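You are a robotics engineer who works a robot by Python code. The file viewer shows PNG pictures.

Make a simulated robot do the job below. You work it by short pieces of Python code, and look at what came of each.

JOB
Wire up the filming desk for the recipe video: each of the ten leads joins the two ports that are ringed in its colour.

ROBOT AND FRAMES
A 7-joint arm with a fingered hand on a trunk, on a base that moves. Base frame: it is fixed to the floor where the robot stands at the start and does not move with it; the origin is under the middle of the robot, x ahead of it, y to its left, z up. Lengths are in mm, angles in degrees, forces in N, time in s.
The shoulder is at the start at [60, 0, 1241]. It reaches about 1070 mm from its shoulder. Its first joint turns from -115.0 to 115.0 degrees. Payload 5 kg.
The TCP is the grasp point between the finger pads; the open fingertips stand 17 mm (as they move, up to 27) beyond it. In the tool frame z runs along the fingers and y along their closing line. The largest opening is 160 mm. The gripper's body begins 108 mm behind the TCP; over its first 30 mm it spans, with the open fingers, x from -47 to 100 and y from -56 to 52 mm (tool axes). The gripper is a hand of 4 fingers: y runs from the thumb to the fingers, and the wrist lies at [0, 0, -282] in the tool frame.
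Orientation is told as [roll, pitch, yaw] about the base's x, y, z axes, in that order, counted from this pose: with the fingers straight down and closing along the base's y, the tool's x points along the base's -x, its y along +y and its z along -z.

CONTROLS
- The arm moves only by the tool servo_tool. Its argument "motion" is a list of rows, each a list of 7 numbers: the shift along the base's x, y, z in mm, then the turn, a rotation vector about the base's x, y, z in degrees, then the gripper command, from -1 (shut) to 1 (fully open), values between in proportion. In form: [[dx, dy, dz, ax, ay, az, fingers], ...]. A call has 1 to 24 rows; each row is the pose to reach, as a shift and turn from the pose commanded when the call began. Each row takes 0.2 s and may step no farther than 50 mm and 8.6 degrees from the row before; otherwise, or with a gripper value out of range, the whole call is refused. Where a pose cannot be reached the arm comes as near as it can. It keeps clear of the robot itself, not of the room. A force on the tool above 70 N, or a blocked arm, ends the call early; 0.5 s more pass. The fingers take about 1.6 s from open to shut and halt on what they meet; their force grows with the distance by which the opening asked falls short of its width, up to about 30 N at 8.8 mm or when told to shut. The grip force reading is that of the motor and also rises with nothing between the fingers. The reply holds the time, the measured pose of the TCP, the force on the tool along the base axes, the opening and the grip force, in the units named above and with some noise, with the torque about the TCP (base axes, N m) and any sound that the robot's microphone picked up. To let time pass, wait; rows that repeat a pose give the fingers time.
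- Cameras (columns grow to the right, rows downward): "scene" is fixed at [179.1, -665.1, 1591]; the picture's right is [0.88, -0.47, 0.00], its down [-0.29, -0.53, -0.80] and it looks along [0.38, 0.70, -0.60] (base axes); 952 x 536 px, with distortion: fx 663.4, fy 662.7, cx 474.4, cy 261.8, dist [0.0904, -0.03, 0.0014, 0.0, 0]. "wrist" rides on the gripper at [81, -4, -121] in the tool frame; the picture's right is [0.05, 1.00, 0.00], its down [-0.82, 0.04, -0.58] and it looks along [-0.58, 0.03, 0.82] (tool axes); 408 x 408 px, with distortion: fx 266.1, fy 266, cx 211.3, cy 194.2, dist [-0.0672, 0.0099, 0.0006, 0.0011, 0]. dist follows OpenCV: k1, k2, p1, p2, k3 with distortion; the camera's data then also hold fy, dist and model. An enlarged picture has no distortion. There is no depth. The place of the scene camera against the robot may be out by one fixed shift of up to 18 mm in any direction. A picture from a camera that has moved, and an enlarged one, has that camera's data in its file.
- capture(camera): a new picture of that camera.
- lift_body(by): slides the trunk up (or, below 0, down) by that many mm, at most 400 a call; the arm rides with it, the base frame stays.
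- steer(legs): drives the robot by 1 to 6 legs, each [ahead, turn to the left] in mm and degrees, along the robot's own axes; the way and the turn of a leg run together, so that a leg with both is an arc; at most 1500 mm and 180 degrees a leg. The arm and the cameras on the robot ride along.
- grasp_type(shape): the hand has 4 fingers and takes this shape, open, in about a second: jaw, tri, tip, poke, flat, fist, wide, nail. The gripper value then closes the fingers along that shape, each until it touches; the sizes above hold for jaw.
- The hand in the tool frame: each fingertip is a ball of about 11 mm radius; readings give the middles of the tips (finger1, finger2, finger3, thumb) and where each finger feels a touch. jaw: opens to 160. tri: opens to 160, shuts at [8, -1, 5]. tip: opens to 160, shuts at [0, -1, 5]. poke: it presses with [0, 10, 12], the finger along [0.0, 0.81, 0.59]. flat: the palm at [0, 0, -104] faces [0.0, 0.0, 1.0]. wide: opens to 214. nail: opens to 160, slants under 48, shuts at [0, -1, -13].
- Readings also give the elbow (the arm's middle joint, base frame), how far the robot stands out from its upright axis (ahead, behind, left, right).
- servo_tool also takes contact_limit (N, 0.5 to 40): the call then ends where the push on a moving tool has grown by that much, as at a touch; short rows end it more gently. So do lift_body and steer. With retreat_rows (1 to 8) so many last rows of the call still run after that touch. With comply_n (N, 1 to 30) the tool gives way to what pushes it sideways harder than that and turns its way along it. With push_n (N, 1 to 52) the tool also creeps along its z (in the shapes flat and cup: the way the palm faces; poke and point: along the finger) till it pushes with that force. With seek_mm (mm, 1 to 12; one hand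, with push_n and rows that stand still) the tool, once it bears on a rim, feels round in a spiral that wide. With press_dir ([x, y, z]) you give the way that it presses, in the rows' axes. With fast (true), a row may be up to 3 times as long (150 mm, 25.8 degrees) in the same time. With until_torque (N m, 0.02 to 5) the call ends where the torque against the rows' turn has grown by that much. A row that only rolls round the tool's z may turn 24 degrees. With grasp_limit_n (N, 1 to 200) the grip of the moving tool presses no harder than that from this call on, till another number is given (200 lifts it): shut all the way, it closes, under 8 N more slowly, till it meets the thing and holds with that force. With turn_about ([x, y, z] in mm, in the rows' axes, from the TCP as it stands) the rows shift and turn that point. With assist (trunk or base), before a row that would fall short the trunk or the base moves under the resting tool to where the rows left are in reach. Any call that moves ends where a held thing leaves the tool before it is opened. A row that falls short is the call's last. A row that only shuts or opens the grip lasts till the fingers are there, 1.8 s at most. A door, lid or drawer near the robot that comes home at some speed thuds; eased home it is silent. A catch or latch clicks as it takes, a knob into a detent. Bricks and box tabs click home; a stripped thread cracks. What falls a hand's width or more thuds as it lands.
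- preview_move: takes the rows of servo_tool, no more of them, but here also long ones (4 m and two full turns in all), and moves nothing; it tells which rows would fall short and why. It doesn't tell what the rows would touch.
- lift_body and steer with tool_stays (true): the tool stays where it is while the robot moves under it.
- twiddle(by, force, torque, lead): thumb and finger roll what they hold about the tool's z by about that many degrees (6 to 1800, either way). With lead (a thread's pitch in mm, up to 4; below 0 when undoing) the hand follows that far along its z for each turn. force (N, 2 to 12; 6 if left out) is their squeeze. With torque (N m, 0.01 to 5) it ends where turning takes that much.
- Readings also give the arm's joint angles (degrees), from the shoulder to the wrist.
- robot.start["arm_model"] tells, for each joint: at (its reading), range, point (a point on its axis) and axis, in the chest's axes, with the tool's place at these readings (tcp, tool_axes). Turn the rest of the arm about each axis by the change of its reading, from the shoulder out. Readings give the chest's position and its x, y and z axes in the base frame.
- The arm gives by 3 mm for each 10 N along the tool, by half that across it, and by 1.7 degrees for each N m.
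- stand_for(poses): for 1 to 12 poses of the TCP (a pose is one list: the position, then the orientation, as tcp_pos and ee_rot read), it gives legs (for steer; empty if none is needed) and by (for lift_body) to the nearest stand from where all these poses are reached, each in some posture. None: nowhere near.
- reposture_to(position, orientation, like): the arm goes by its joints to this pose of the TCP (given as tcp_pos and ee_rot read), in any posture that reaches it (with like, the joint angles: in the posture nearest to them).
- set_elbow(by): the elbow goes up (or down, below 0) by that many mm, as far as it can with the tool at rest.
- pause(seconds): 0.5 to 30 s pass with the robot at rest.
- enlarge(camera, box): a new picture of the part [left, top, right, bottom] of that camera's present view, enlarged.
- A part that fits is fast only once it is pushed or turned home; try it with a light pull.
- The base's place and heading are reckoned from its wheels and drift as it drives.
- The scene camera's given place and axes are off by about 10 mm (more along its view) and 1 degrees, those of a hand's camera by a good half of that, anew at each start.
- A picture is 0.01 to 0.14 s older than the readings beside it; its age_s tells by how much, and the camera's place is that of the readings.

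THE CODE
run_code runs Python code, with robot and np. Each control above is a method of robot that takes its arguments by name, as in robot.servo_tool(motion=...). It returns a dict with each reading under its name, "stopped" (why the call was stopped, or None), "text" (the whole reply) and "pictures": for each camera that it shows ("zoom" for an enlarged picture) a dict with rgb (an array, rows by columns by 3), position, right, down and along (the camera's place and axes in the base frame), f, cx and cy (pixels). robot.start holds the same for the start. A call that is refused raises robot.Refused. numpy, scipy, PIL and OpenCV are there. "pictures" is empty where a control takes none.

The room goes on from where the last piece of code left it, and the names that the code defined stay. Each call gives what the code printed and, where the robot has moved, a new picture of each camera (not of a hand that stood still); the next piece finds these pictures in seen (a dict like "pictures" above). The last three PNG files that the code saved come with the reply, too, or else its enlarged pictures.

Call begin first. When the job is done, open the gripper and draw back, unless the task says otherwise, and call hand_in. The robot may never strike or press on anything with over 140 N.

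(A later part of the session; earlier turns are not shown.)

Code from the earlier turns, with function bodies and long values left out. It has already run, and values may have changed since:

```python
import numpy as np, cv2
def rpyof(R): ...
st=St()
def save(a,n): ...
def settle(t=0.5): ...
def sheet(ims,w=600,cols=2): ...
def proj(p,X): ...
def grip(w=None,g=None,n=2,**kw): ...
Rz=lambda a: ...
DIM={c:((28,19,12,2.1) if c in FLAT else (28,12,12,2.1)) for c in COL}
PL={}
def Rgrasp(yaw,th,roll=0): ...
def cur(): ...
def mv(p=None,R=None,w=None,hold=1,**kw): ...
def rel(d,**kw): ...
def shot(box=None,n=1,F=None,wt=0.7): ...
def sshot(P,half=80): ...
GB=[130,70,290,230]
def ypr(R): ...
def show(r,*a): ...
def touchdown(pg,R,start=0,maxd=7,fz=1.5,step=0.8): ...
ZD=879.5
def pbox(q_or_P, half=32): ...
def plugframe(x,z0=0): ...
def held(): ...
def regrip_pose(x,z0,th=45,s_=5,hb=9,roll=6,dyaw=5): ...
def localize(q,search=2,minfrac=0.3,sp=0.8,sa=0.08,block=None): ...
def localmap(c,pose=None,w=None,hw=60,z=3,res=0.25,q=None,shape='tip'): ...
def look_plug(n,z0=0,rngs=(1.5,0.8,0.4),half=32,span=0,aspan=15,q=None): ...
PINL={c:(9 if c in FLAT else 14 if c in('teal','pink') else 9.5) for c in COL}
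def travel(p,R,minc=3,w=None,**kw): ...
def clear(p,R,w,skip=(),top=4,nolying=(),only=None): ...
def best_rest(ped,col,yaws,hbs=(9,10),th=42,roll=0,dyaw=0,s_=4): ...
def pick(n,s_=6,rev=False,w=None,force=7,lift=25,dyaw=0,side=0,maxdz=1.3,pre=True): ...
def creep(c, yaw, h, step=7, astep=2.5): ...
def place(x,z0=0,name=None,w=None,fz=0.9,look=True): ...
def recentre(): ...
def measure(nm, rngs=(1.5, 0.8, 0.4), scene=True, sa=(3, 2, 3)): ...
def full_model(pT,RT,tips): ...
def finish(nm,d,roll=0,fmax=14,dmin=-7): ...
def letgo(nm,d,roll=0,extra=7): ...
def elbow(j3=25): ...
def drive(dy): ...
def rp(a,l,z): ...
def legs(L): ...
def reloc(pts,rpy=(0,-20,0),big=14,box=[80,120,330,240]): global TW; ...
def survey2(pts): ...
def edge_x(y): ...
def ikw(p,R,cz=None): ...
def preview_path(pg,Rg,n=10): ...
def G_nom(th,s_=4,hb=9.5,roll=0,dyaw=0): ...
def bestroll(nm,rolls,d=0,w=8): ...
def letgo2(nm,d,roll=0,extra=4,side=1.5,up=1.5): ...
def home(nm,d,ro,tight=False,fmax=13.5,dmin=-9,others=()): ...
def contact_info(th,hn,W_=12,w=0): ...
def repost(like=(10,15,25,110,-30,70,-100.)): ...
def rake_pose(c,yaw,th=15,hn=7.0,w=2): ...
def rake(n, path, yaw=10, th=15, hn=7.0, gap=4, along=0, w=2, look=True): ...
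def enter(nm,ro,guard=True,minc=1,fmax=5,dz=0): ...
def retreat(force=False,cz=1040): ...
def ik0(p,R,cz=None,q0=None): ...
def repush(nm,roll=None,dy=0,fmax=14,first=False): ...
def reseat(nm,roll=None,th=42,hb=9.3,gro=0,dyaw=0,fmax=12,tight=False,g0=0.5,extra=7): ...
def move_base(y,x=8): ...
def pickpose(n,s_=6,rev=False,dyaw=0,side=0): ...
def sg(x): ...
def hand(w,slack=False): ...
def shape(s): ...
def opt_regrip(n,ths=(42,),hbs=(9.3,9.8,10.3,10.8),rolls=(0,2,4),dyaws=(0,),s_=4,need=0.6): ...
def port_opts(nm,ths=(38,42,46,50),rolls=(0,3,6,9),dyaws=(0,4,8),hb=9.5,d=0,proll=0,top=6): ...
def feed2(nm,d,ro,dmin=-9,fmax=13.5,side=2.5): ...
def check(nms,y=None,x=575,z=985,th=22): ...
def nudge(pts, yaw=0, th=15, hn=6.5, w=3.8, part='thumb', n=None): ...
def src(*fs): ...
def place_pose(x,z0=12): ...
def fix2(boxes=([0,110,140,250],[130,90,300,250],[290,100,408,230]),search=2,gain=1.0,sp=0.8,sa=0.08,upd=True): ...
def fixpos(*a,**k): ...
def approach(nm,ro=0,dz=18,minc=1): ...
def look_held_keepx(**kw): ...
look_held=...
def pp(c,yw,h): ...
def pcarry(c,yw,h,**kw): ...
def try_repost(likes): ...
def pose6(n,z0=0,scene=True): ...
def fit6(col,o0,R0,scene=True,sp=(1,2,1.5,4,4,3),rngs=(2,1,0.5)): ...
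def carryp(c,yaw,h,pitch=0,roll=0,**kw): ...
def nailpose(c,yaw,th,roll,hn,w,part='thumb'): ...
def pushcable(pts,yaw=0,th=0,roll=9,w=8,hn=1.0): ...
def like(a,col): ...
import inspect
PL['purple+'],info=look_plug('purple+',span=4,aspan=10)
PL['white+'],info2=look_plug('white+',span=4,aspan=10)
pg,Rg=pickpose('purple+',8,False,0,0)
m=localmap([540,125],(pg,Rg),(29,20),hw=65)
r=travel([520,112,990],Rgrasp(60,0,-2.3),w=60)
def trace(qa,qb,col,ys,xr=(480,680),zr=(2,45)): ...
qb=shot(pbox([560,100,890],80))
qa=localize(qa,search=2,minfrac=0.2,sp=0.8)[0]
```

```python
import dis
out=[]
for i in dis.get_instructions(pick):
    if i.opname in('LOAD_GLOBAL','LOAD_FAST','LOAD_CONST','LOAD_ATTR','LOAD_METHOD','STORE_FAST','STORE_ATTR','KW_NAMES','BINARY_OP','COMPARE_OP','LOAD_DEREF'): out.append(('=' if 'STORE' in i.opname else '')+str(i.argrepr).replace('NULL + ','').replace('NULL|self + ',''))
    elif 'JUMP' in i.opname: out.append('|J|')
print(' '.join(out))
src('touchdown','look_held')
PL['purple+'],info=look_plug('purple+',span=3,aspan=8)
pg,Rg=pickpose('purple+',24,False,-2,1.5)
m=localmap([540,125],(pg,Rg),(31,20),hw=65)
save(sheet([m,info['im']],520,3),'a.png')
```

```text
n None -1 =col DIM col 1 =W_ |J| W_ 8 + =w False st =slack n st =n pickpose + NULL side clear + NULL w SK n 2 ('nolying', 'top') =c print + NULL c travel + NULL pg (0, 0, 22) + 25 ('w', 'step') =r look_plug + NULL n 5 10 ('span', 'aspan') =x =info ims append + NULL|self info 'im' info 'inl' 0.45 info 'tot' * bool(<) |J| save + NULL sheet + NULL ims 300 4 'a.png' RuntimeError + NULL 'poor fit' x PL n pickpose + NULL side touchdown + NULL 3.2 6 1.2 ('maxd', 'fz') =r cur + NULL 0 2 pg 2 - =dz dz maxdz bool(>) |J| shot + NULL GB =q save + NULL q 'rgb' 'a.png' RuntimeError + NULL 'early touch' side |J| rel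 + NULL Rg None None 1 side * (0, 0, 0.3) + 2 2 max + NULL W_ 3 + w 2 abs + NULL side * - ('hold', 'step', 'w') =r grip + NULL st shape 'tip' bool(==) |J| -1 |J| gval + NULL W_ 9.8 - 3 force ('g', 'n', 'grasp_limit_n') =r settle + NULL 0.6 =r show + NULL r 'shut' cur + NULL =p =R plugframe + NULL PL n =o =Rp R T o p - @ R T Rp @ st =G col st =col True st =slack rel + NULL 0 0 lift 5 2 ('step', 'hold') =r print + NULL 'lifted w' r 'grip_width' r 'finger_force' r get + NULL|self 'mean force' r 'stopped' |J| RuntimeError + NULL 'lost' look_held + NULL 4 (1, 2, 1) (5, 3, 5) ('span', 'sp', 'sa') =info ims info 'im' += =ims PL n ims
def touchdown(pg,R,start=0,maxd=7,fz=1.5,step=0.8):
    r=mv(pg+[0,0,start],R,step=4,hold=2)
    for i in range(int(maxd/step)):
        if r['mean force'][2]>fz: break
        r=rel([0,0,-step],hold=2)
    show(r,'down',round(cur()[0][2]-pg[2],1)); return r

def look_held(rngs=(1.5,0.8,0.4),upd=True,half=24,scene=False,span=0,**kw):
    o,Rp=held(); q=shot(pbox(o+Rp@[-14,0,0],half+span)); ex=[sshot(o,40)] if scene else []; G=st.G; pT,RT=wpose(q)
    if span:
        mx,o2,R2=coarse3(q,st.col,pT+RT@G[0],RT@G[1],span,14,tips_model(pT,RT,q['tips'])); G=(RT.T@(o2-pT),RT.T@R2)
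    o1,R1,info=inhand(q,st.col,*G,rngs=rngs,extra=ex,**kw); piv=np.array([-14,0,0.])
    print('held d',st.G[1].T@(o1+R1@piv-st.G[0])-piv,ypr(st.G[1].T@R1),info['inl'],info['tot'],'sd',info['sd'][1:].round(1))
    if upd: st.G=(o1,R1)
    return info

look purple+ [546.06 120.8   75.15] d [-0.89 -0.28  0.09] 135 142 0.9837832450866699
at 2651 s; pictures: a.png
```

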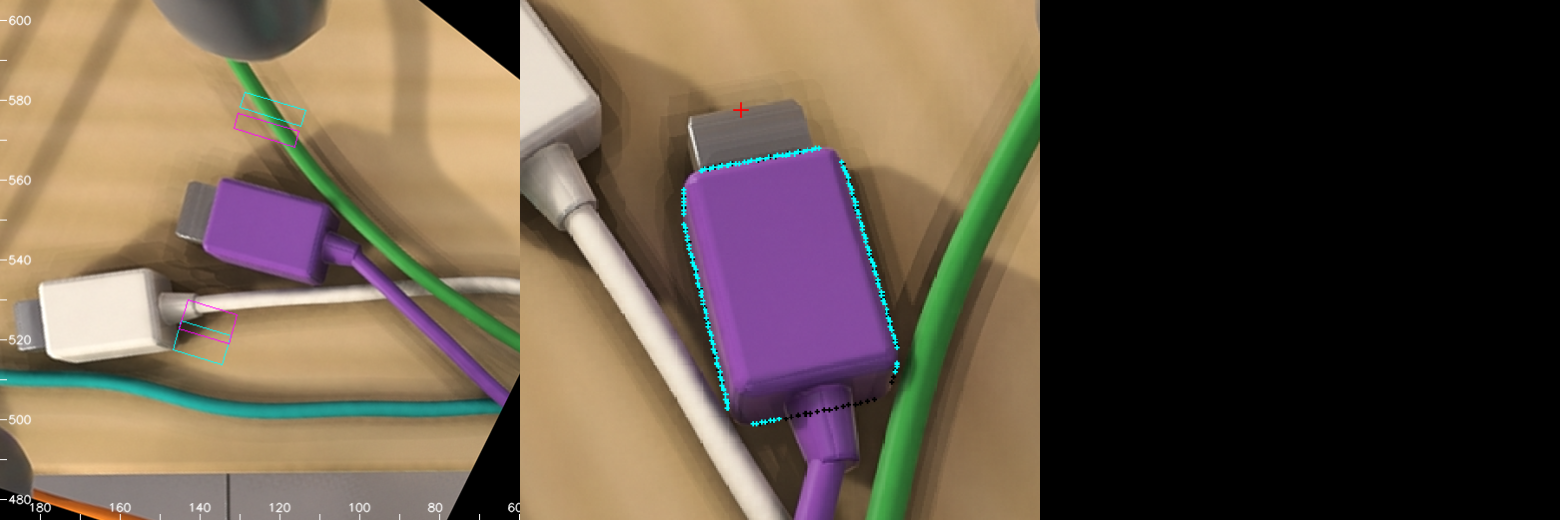

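```python
n='purple+'; st.n=n; st.slack=False; w=29
pg,Rg=pickpose(n,8,False,-2,0); N=hand(w)['nails']; cn=(pg+N[8:13,:3]@Rg.T).mean(0); cf=(pg+N[:5,:3]@Rg.T).mean(0); print('final nail',cn,cf)
yw=PL[n][2]-2
A=nailpose([577,143],yw,0,16,2.5,w); B=nailpose([cn[0]+1.5,cn[1]],yw,0,16,2.5,w); M=((A[0]+B[0])/2,A[1]); C=nailpose([cn[0]+1,cn[1]],yw,0,-2.3,2.5,w)
for P in (A,M,B,C): print(P[0],clear(*P,w,top=4))
r=travel(A[0]+[0,0,35],A[1],w=w,guard=False); print(r['joint angles'])
print(preview_path(*C)[:120])
save(sheet([shot(GB)['rgb'],sshot(np.array([560,120,895.]),60)['rgb']],600,2),'a.png')
```

```text
final nail [573.14 106.34 880.9 ] [520.02 122.42 881.2 ]
[554.57 149.79 909.69] [(2.5, 'nails', 'desk'), (6.6, 'thumb', 'desk'), (8.2, 'nails', 'white+'), (9.7, 'thumb', 'purple+pin')]
[553.39 131.46 909.69] [(2.5, 'nails', 'desk'), (6.6, 'thumb', 'desk'), (8.8, 'thumb', 'purple+'), (9.1, 'nails', 'white+')]
[552.21 113.13 909.69] [(2.5, 'nails', 'desk'), (6.6, 'thumb', 'desk'), (12.1, 'thumb', 'purple+'), (12.6, 'finger', 'purple+')]
[544.95 115.18 901.  ] [(2.5, 'nails', 'desk'), (5.8, 'finger', 'purple+'), (6.0, 'finger', 'desk'), (6.0, 'thumb', 'desk')]
[16.1, 30.9, 32.3, 91.0, -34.0, 93.2, -172.9]
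every row is in reach
at 2652 s; pictures: scene, wrist, a.png
```

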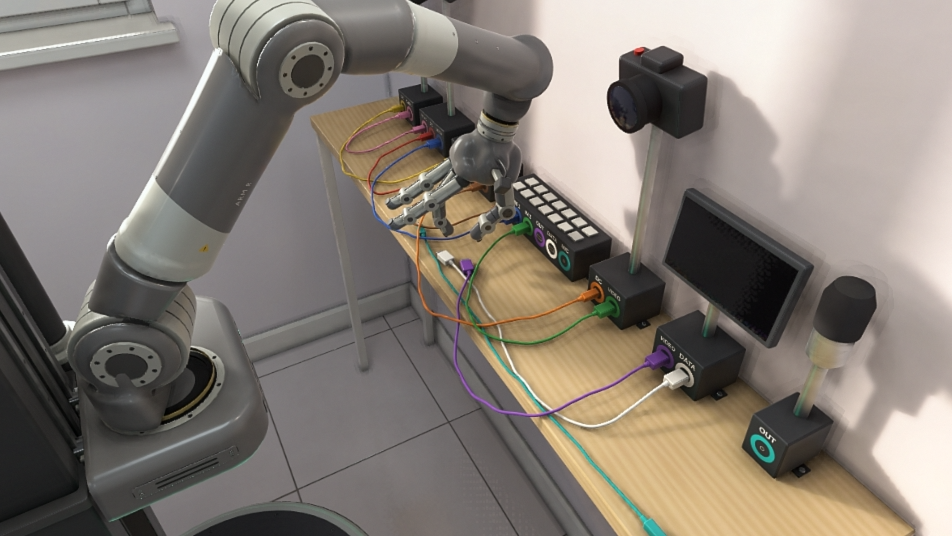

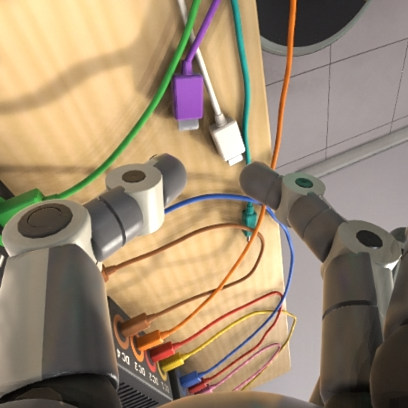

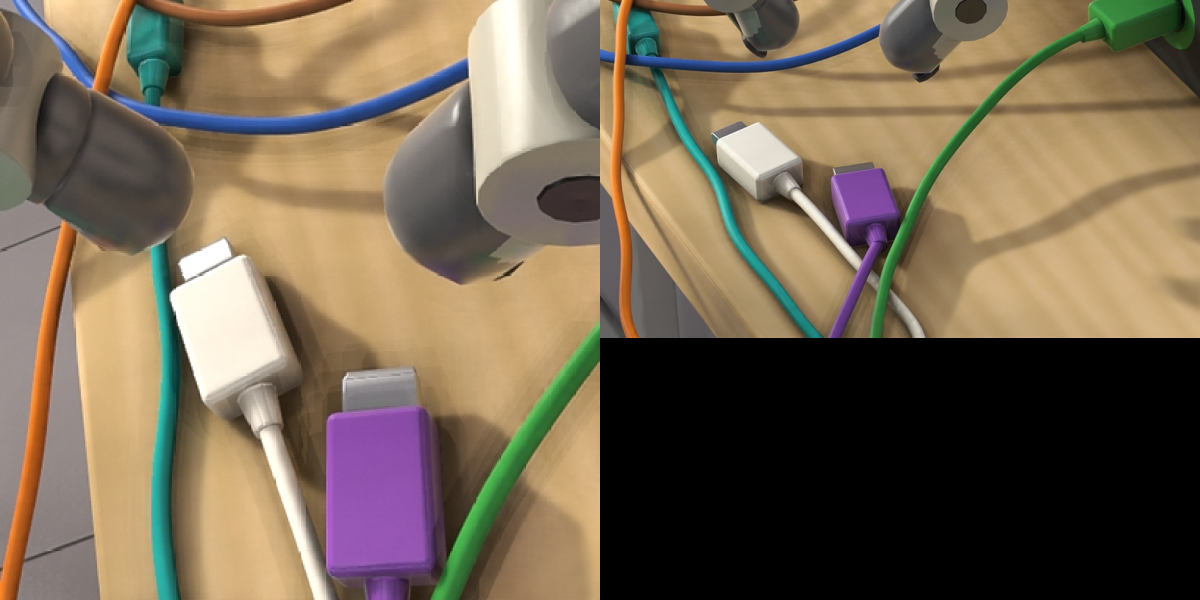

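```python
yw=68
A=nailpose([577,143],yw,0,14,2.2,w); B=nailpose([cn[0]+1.5,cn[1]-6],yw,0,14,2.2,w); M=((A[0]+B[0])/2,A[1])
r=mv(A[0]+[0,0,12],A[1],step=6); r=mv(A[0],A[1],step=3,hold=2); show(r,'A'); ims=[shot(GB)['rgb']]
if np.linalg.norm(r['mean force'])<1.5:
    r=mv(*M,step=3,hold=2); show(r,'M'); ims.append(shot(GB)['rgb'])
    r=mv(*B,step=3,hold=2); show(r,'B'); ims.append(shot(GB)['rgb'])
ims.append(sshot(np.array([560,110,890.]),60)['rgb'])
save(sheet(ims,500,2),'a.png'); print(r['joint angles'])
```

```text
A w 27.3 gf 0.1 F [-0.25, 0.16, 0.48] tips [0.5, 24.6, 6.4] [-0.4, -26.9, 4.4] [29.6, 122.6, -13.0] touch None 
M w 27.3 gf 0.1 F [0.34, -0.28, -0.08] tips [0.5, 24.6, 6.4] [-0.4, -26.9, 4.4] [29.6, 122.6, -13.0] touch None 
B w 27.2 gf 0.0 F [0.49, 0.03, 0.04] tips [0.5, 24.6, 6.4] [-0.4, -26.9, 4.4] [29.6, 122.6, -13.0] touch None 
[19.8, 30.4, 30.7, 96.6, -30.8, 84.0, -168.7]
at 2659 s; pictures: scene, wrist, a.png
```

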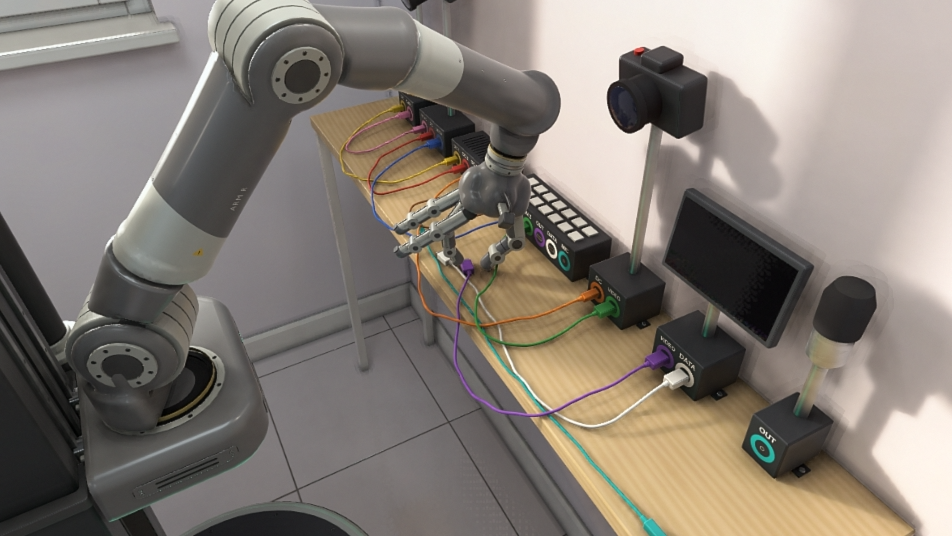

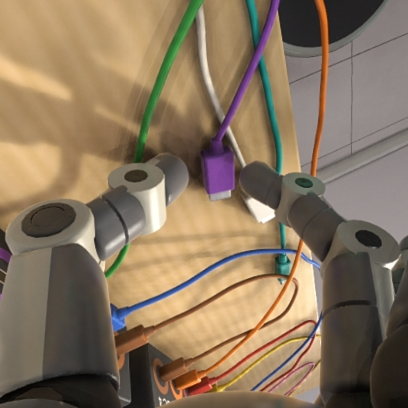

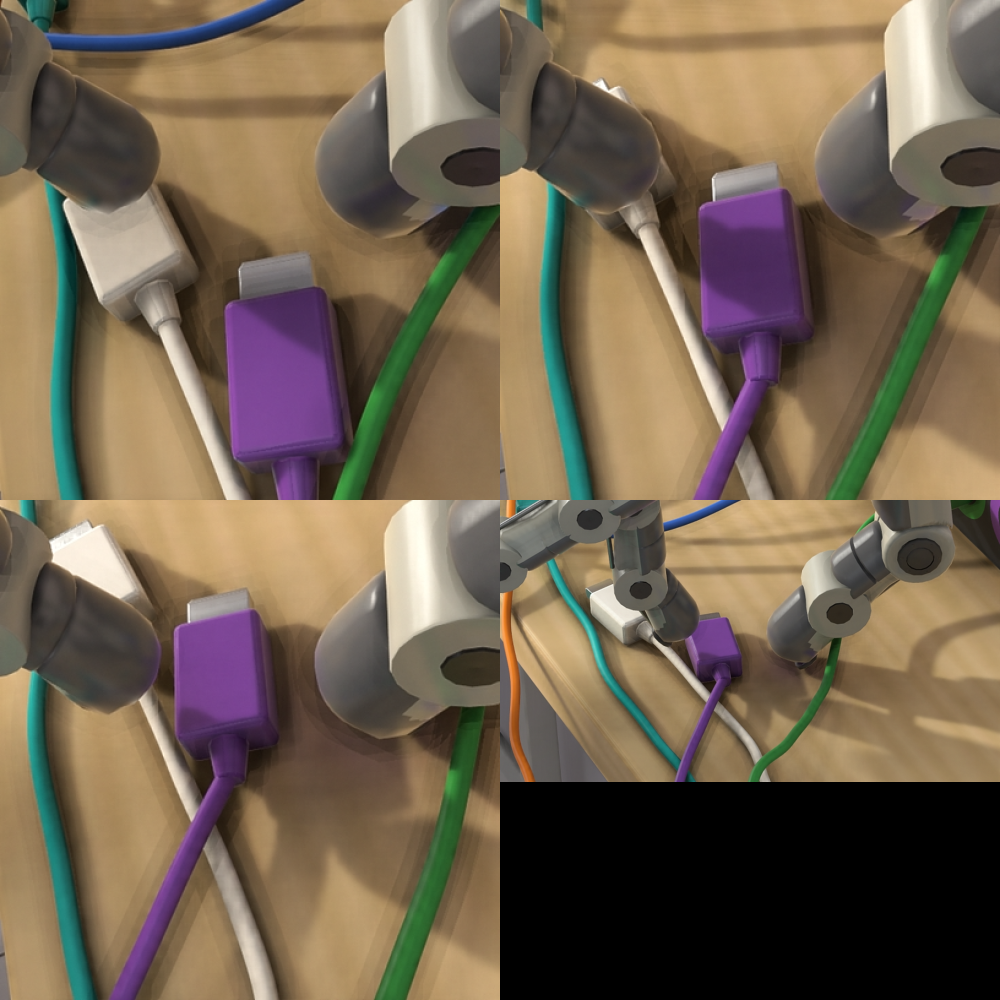

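```python
n='purple+'
PL[n],info=look_plug(n,span=3,aspan=8)
pg,Rg=pickpose(n,8.5,False,-1,0)
r=mv(pg+[1,-2,7],Rg,step=3,astep=2.5,hold=2); show(r); PL[n],info=look_plug(n,span=2,aspan=6); pg,Rg=pickpose(n,8.5,False,-1,0)
r=touchdown(pg,Rg,3.2,maxd=6,fz=1.2); print(r['joint angles'])
save(sheet([info['im'],shot(GB)['rgb'],sshot(np.array([545,115,890.]),45)['rgb']],500,3),'a.png')
```

```text
look purple+ [545.71 118.73  75.16] d [-0.35 -2.07  0.01] 90 137 0.9763997197151184
w 27.2 gf 0.1 F [0.03, -0.23, -0.41] tips [0.5, 24.6, 6.4] [-0.4, -26.9, 4.4] [29.6, 122.6, -13.0] touch None 
look purple+ [546.14 119.07  75.43] d [0.44 0.34 0.27] 121 134 0.9696860313415527
down -0.5 w 28.0 gf 0.1 F [-0.08, -0.67, 2.73] tips [0.5, 24.6, 6.4] [-0.4, -26.9, 4.4] [29.6, 122.6, -13.0] touch [None, [-4.0, 23.6, 19.5], None, [1.9, -30.1, 19.5]] 
[19.3, 19.8, 32.2, 111.9, -29.5, 60.4, -159.9]
at 2666 s; pictures: scene, wrist, a.png
```

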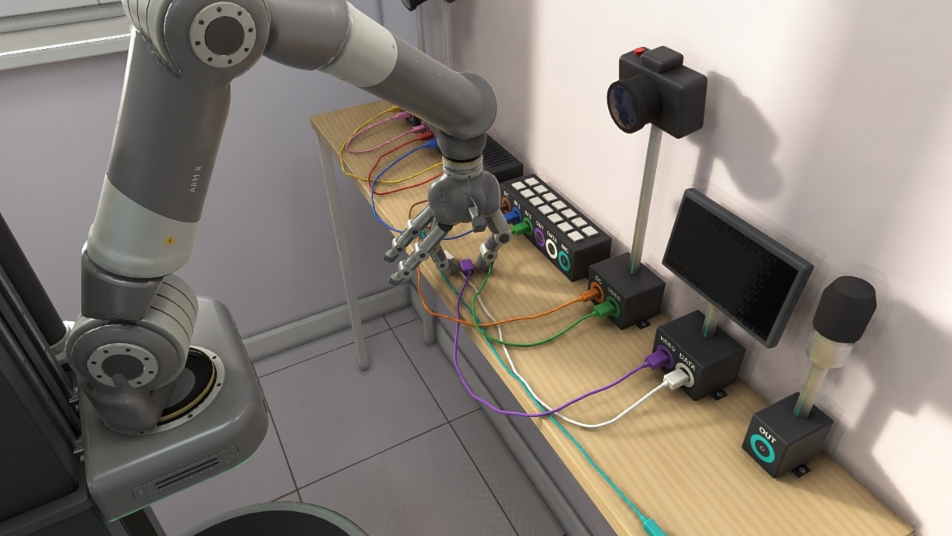

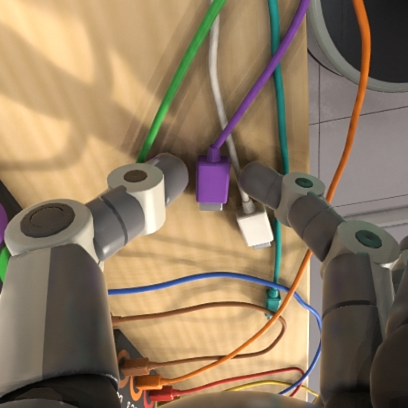

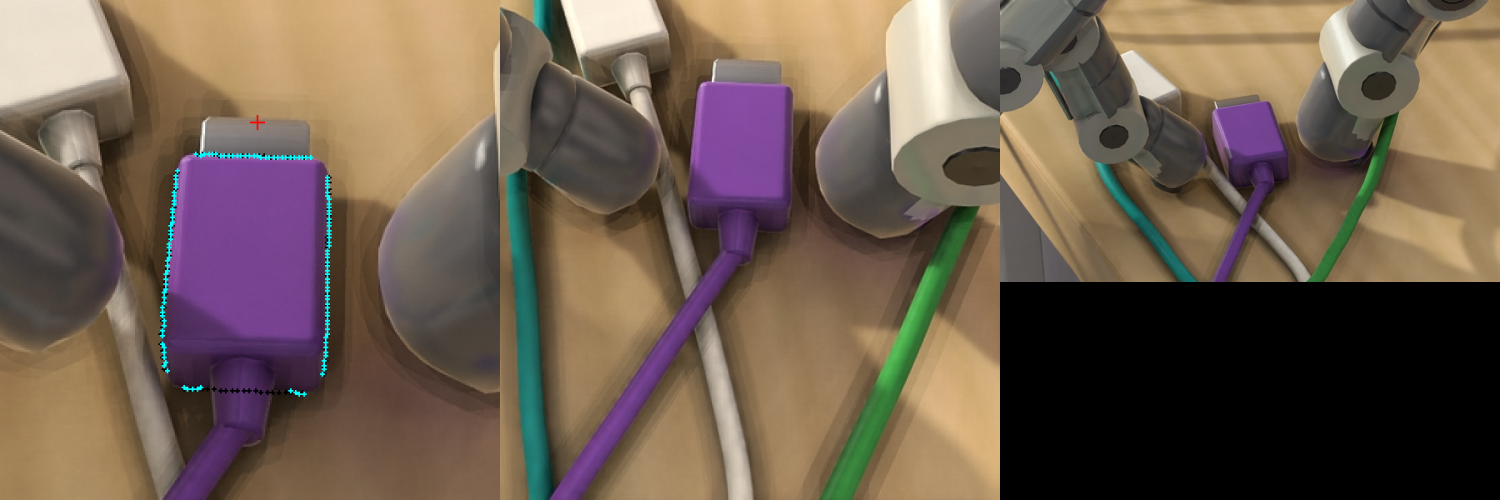

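```python
def pinch_lift(n,force=7,lift=25):
    col=n[:-1]
    r=grip(g=-1,n=3,grasp_limit_n=force); r=settle(0.6); show(r,'shut')
    p,R=cur(); o,Rp=plugframe(PL[n]); st.G=(R.T@(o-p),R.T@Rp); st.col=col; st.slack=True
    r=rel([0,0,lift],step=4,hold=2); print('lifted',r['grip_width'],r['finger_force'],r.get('mean force'))
    if r['stopped']: raise RuntimeError('lost')
    info=look_held(span=4,sp=(1,2,1),sa=(5,3,5)); del PL[n]; return info['im']
r=rel([0,0,0.4],hold=2)
ims=pinch_lift('purple+',7,22)
save(sheet(ims+[shot(GB)['rgb'],sshot(np.array([540,115,895.]),60)['rgb']],500,3),'a.png'); print(held())
```

```text
shut w 12.6 gf 6.8 F [0.43, -0.13, 1.24] tips [-0.4, 16.7, 7.6] [-0.4, -20.2, 3.8] [29.8, 102.3, 0.9] touch [None, [-0.1, 10.6, 8.8], None, [0.5, -10.0, 5.5]] 
lifted 12.6 7.1 [0.19, -0.21, 0.08]
held d [-0.24  0.16 -0.4 ] [-0.83  1.07 -1.21] 76 86 sd [0.1 0.7 1.1 1.3 0.4]
(array([549.75, 132.34, 906.96]), array([[ 0.27, -0.96, -0.01],
       [ 0.96,  0.27,  0.02],
       [-0.02, -0.01,  1.  ]]))
at 2671 s; pictures: scene, wrist, a.png
```

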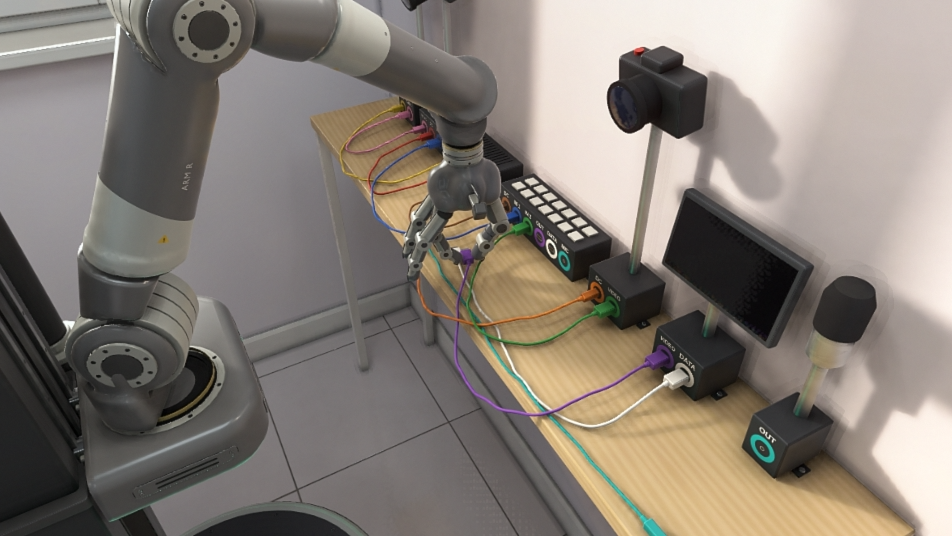

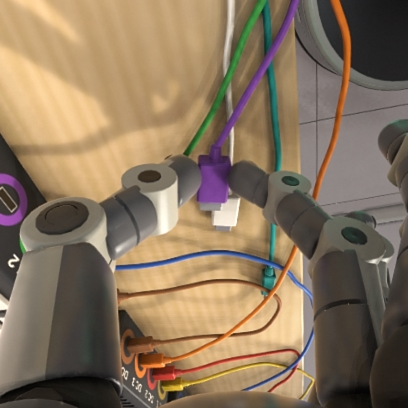

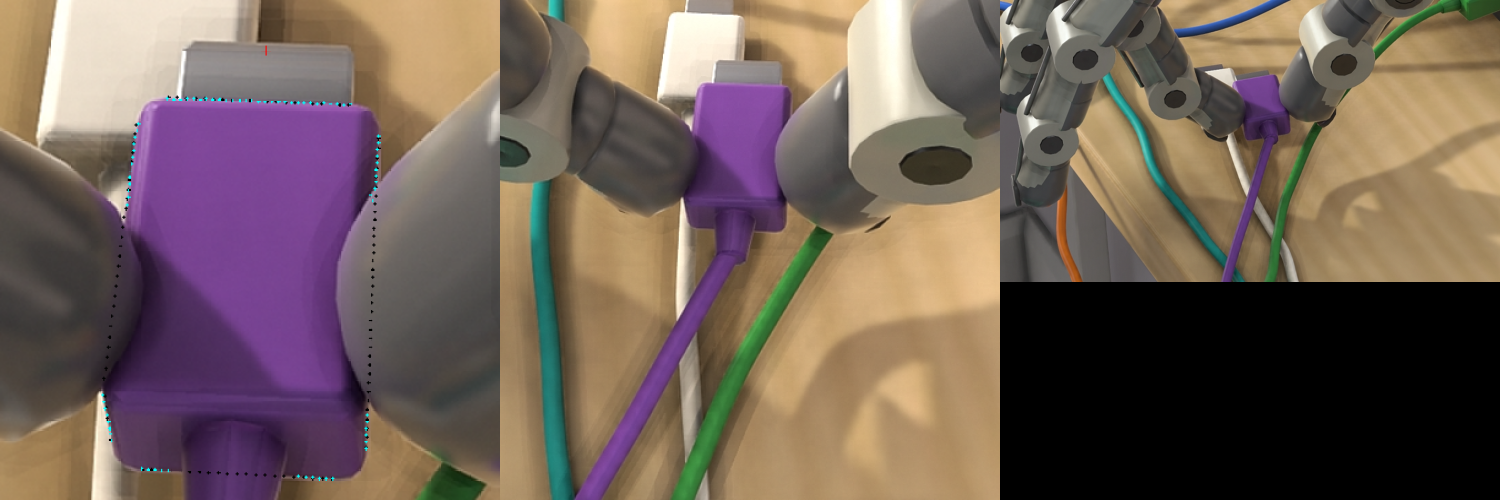

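```python
r=creep([556,112],74,48)
PL['white+']=np.array([537,160,78.])
PL['white+'],info=look_plug('white+',span=10,aspan=20)
PL['white+'],info=look_plug('white+',span=2,aspan=6)
m=localmap([545,160],hw=70)
save(sheet([m,info['im'],sshot(np.array([540,145,895.]),60)['rgb']],520,3),'a.png')
```

```text
creep [556, 112] w 12.6 7.2 [-0.3, -0.5, -0.5]
look white+ [544.83 158.28  75.16] d [ 7.83 -1.72 -2.84] 72 84 0.37931716442108154
look white+ [544.82 158.28  75.08] d [-0.01  0.   -0.08] 75 84 0.39148202538490295
at 2672 s; pictures: scene, wrist, a.png
```

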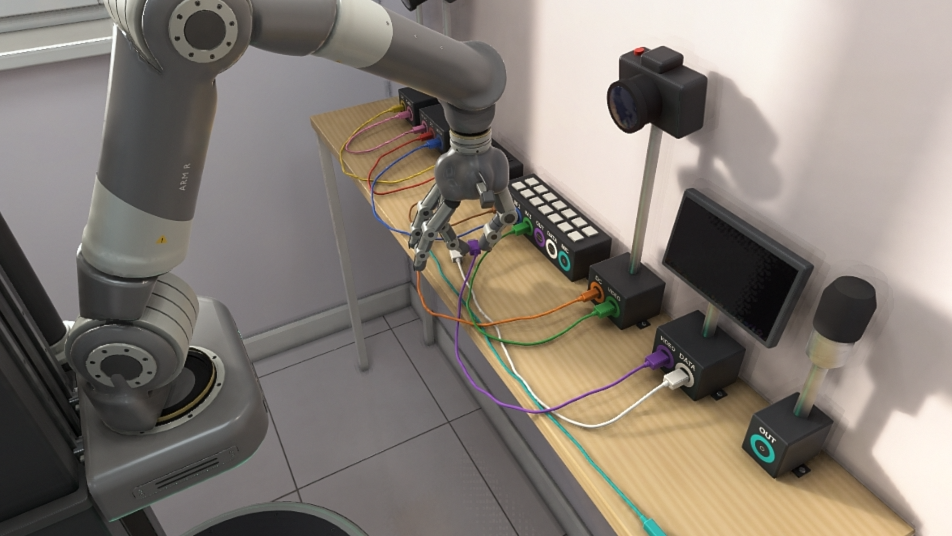

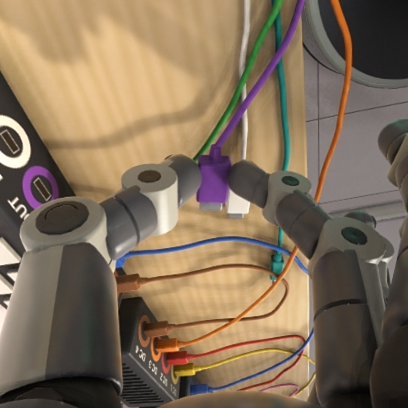

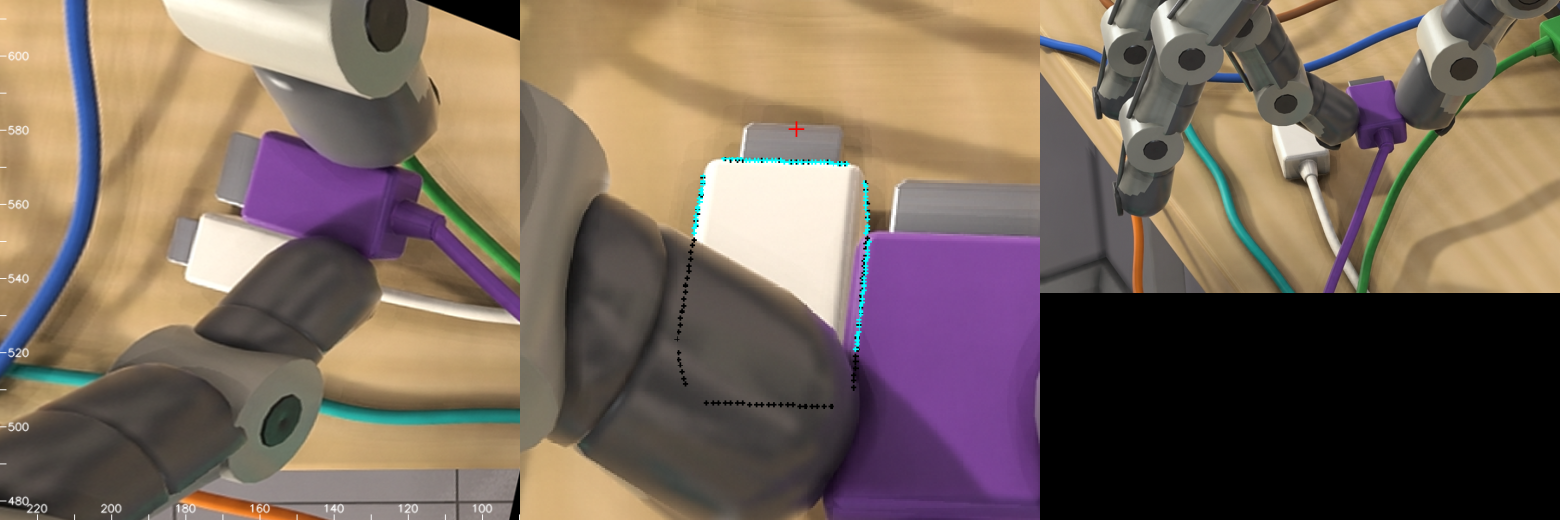

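```python
r=creep([562,180],66,52)
PL['white+'],info=look_plug('white+',span=2,aspan=6)
out=best_rest('white+','purple',(50,55,60,65,70,75),hbs=(9.4,10),roll=9,dyaw=8,s_=3.5)
for o in out[:6]: print(o)
for yw_ in (55,60,65,70): print([o for o in out if o[1]==yw_ and o[3]==0 and o[4]==0][:1])
save(sheet([shot(GB)['rgb'],info['im']],520,3),'a.png'); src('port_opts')
```

```text
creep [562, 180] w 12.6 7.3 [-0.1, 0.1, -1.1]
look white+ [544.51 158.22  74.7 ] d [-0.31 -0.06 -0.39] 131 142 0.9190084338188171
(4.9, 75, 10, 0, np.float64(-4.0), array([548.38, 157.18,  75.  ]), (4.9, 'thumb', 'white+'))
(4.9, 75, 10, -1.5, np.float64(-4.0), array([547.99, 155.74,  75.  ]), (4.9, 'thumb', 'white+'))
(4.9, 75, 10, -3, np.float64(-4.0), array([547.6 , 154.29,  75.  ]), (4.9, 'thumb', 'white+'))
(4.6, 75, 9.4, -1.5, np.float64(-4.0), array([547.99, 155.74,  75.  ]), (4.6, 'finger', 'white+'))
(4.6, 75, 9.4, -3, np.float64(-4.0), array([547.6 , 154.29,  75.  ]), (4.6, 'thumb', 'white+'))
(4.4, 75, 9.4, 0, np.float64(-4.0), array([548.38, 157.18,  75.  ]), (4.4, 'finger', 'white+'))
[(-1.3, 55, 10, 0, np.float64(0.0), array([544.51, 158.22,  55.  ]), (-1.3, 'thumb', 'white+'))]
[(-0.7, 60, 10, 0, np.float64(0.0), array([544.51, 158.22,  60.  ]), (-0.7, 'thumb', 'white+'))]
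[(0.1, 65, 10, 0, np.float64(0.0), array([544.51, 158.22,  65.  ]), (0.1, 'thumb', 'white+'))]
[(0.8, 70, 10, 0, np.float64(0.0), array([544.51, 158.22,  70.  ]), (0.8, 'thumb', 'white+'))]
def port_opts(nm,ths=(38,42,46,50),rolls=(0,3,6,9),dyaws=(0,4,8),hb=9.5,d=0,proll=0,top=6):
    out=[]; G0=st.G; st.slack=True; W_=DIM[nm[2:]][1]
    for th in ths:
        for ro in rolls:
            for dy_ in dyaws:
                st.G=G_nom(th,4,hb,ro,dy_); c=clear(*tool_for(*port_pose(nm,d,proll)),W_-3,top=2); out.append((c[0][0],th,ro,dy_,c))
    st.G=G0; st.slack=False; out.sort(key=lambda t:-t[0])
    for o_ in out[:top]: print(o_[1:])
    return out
at 2675 s; pictures: scene, wrist, a.png
```

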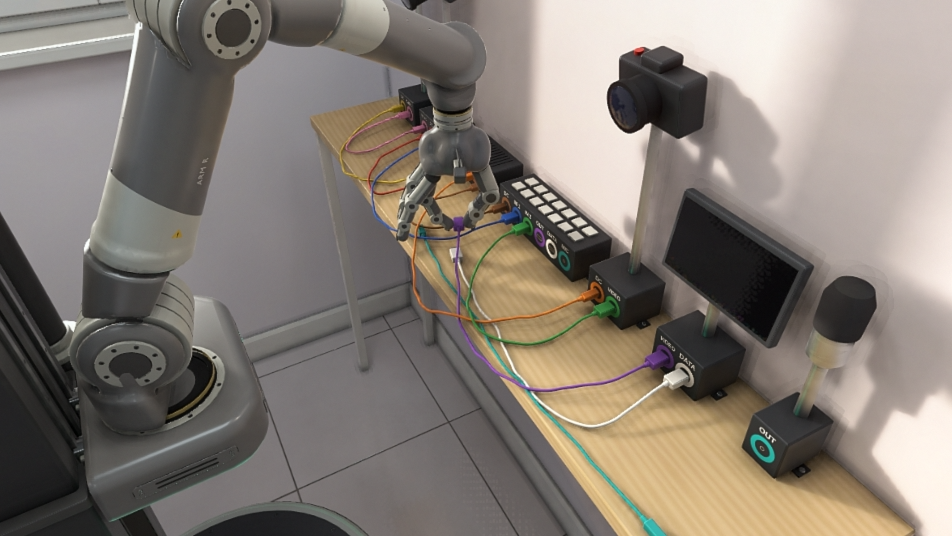

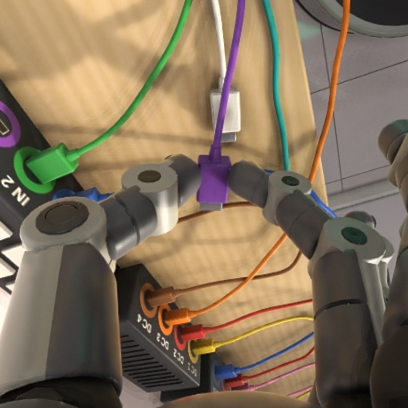

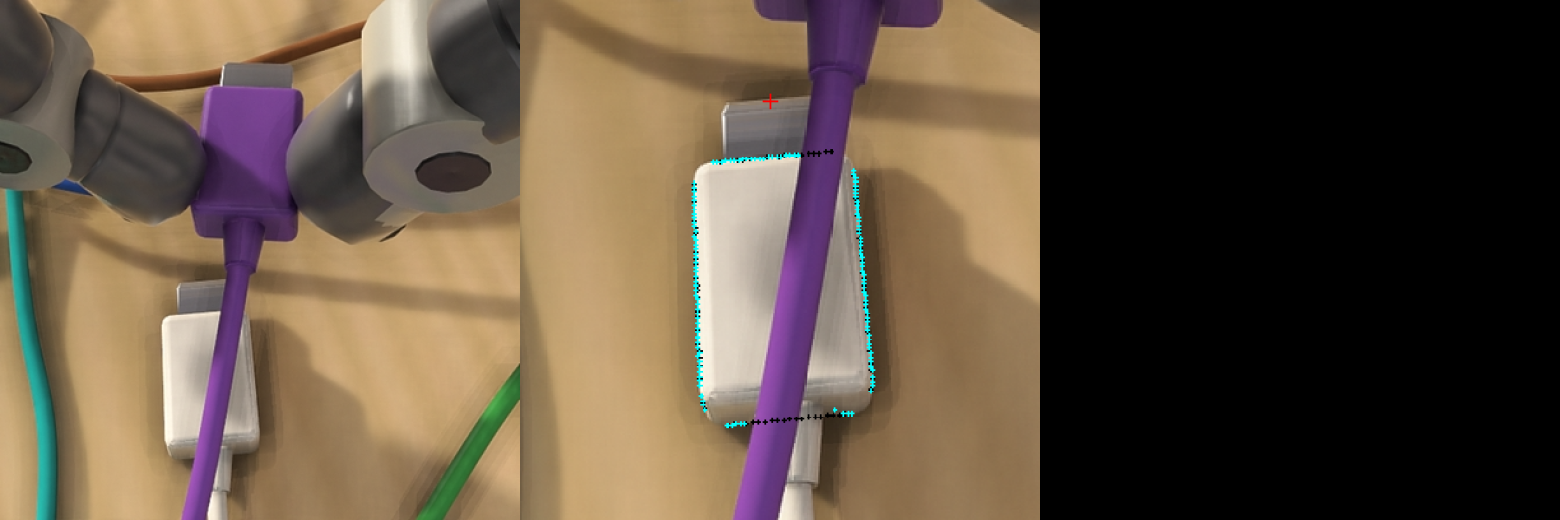

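```python
xp=PL['white+']; x=np.array([*(xp[:2]+(Rz(71)@[-0.5,-3,0])[:2]),71])
st.slack=True
pg,Rg=regrip_pose(x,12,42,3.5,10,9,8); print(x,clear(pg,Rg,28,top=4)); print(ik0(pg,Rg,1040,st.last['joint angles']))
r=creep(x[:2],71,32)
ims=place(x,12,name='purple+')
save(sheet(ims+[shot(GB)['rgb'],sshot(np.array([545,150,895.]),45)['rgb']],450,4),'a.png'); print(PL)
```

```text
[547.19 156.77  71.  ] [(1.3, 'nails', 'desk'), (6.2, 'thumb', 'desk'), (7.8, 'thumb', 'white+'), (9.9, 'finger', 'white+')]
([66, 55, 76, 113, -28, 56, -168], np.float64(0.01))
creep [547.19 156.77] w 12.6 6.6 [0.1, -0.5, -0.8]
held d [ 0.04  0.02 -0.13] [-0.2  -0.46 -0.23] 74 85 sd [0.2 0.8 1.1 1.4 0.4]
set down at -1.3 [0.02, -0.27, 1.29]
look purple+ [548.67 156.71  53.61] d [  1.48  -0.06 -17.39] 88 136 0.889411985874176
{'white+': array([544.51, 158.22,  74.7 ]), 'teal+': array([520.6, 256.9,  80. ]), 'teal-': array([ 516.26, -401.75,  -87.04]), 'purple+': array([548.67, 156.71,  53.61])}
at 2684 s; pictures: scene, wrist, a.png
```

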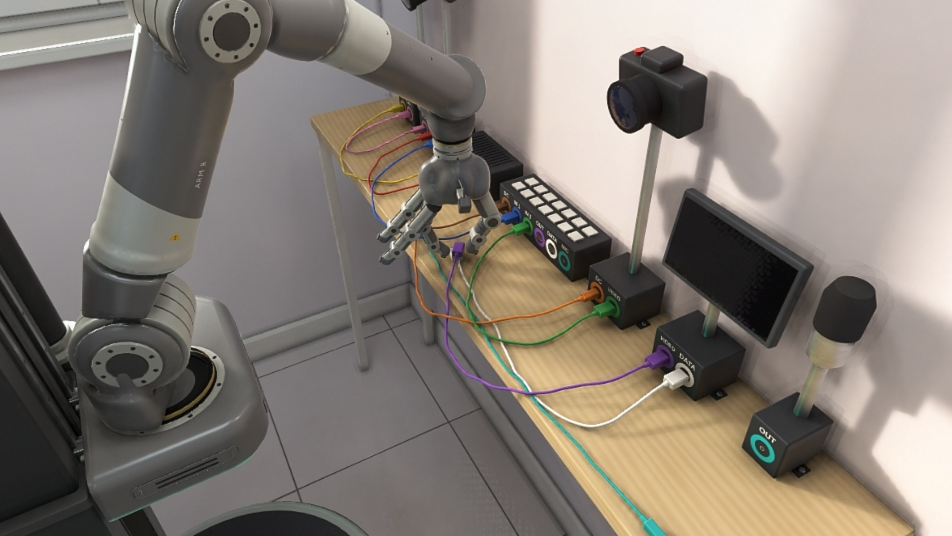

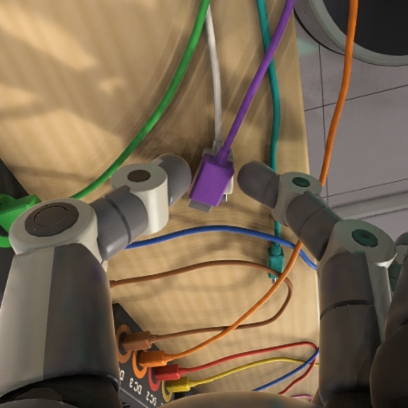

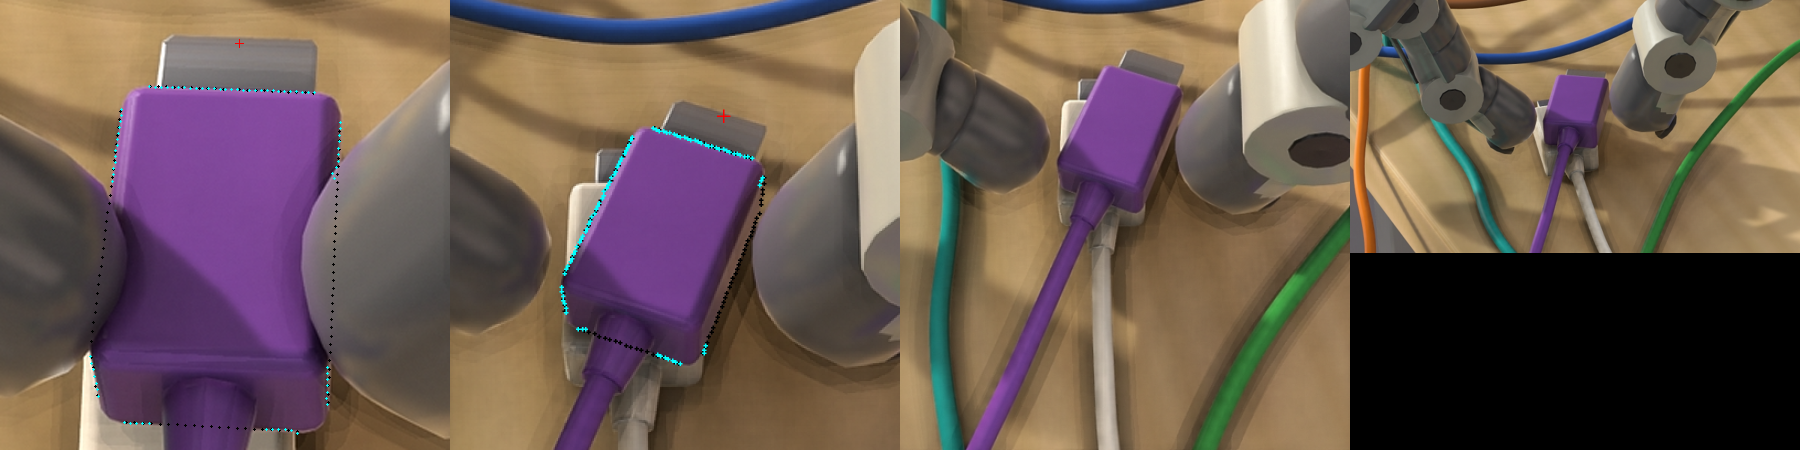

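```python
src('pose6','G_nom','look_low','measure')
r=rel([0,0,25],step=6); r=travel(cur()[0]+[-8,5,10],Rgrasp(58,10,0),w=45,guard=False)
out=pose6('purple+',12); print(out[:2] if isinstance(out,tuple) else out)
PL['white+'],i2=look_plug('white+',span=2,aspan=6)
save(sheet([shot(pbox([547,155,895],35))['rgb'],i2['im'],sshot(np.array([545,155,895.]),35)['rgb']],500,3),'a.png')
```

```text
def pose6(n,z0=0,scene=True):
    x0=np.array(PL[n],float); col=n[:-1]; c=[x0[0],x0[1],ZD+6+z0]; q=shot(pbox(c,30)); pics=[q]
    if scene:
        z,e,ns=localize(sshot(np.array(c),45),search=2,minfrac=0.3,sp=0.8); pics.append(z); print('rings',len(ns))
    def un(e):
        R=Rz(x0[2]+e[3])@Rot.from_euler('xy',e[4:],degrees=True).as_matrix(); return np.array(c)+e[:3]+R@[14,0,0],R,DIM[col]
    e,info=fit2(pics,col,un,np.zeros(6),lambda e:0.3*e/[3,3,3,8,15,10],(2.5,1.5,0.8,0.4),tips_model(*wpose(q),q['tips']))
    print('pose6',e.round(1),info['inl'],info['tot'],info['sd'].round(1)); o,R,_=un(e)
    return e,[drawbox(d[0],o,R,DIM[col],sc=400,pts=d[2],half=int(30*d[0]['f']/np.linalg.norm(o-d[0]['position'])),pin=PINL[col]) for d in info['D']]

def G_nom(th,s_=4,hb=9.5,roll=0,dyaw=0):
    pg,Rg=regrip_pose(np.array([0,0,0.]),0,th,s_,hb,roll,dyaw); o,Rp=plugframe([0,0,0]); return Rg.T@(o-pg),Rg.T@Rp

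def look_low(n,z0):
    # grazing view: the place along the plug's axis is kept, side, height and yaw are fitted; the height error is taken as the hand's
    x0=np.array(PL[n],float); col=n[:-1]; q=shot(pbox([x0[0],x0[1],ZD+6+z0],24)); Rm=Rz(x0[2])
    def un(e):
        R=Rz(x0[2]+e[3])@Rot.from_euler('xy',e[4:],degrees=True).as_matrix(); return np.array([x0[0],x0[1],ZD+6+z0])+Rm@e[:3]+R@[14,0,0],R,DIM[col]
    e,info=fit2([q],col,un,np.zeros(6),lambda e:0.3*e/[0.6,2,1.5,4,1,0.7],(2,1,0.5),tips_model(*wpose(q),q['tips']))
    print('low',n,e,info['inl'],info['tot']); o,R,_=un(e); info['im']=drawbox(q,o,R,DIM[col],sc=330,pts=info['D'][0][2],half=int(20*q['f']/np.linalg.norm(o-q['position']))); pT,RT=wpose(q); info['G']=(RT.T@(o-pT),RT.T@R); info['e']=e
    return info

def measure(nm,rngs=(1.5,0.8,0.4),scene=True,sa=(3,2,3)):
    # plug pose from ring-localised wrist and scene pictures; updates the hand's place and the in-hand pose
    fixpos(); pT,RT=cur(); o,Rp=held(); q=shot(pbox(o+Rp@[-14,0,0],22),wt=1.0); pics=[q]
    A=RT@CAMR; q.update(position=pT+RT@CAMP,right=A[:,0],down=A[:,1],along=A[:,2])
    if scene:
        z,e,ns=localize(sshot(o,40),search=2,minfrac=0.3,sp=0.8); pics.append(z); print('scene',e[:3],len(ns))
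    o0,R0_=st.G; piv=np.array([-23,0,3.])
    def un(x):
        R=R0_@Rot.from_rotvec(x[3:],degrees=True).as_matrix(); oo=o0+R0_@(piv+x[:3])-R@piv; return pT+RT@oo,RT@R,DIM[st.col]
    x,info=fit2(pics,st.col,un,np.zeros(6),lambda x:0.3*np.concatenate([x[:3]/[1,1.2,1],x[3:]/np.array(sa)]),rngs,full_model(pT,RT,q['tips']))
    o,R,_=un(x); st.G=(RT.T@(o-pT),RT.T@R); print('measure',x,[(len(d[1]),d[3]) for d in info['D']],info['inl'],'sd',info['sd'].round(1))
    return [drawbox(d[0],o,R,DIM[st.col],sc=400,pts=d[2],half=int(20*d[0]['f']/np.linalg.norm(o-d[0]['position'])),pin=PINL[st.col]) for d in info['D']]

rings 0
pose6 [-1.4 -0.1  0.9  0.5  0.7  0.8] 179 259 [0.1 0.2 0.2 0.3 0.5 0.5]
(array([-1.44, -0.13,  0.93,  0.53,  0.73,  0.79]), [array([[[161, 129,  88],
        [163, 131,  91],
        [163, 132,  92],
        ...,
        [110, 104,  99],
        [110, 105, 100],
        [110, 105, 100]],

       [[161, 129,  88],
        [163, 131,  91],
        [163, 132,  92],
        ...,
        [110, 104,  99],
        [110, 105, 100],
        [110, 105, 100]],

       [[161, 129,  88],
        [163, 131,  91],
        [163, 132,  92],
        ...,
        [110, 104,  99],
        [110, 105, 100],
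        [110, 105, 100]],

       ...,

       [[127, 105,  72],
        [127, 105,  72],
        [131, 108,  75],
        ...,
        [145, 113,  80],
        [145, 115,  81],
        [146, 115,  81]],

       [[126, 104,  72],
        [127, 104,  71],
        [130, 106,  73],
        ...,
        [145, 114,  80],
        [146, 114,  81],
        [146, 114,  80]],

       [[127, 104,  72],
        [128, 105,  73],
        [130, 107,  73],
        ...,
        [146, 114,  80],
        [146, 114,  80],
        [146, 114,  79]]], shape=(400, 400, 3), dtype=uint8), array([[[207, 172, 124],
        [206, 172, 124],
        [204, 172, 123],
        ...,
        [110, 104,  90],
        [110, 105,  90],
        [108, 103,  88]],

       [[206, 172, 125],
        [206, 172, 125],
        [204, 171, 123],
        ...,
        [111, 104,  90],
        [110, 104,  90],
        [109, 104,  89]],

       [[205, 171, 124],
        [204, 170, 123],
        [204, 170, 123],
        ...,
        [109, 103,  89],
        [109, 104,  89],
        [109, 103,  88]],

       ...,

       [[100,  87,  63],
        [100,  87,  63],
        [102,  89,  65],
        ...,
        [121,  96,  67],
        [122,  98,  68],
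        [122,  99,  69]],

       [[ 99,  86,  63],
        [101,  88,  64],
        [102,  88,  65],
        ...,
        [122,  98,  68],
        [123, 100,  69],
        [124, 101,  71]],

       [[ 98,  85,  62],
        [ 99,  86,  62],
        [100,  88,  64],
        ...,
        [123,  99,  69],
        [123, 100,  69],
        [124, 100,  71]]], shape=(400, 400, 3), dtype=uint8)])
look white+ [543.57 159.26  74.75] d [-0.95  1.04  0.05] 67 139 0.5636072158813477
at 2687 s; pictures: scene, wrist, a.png
```

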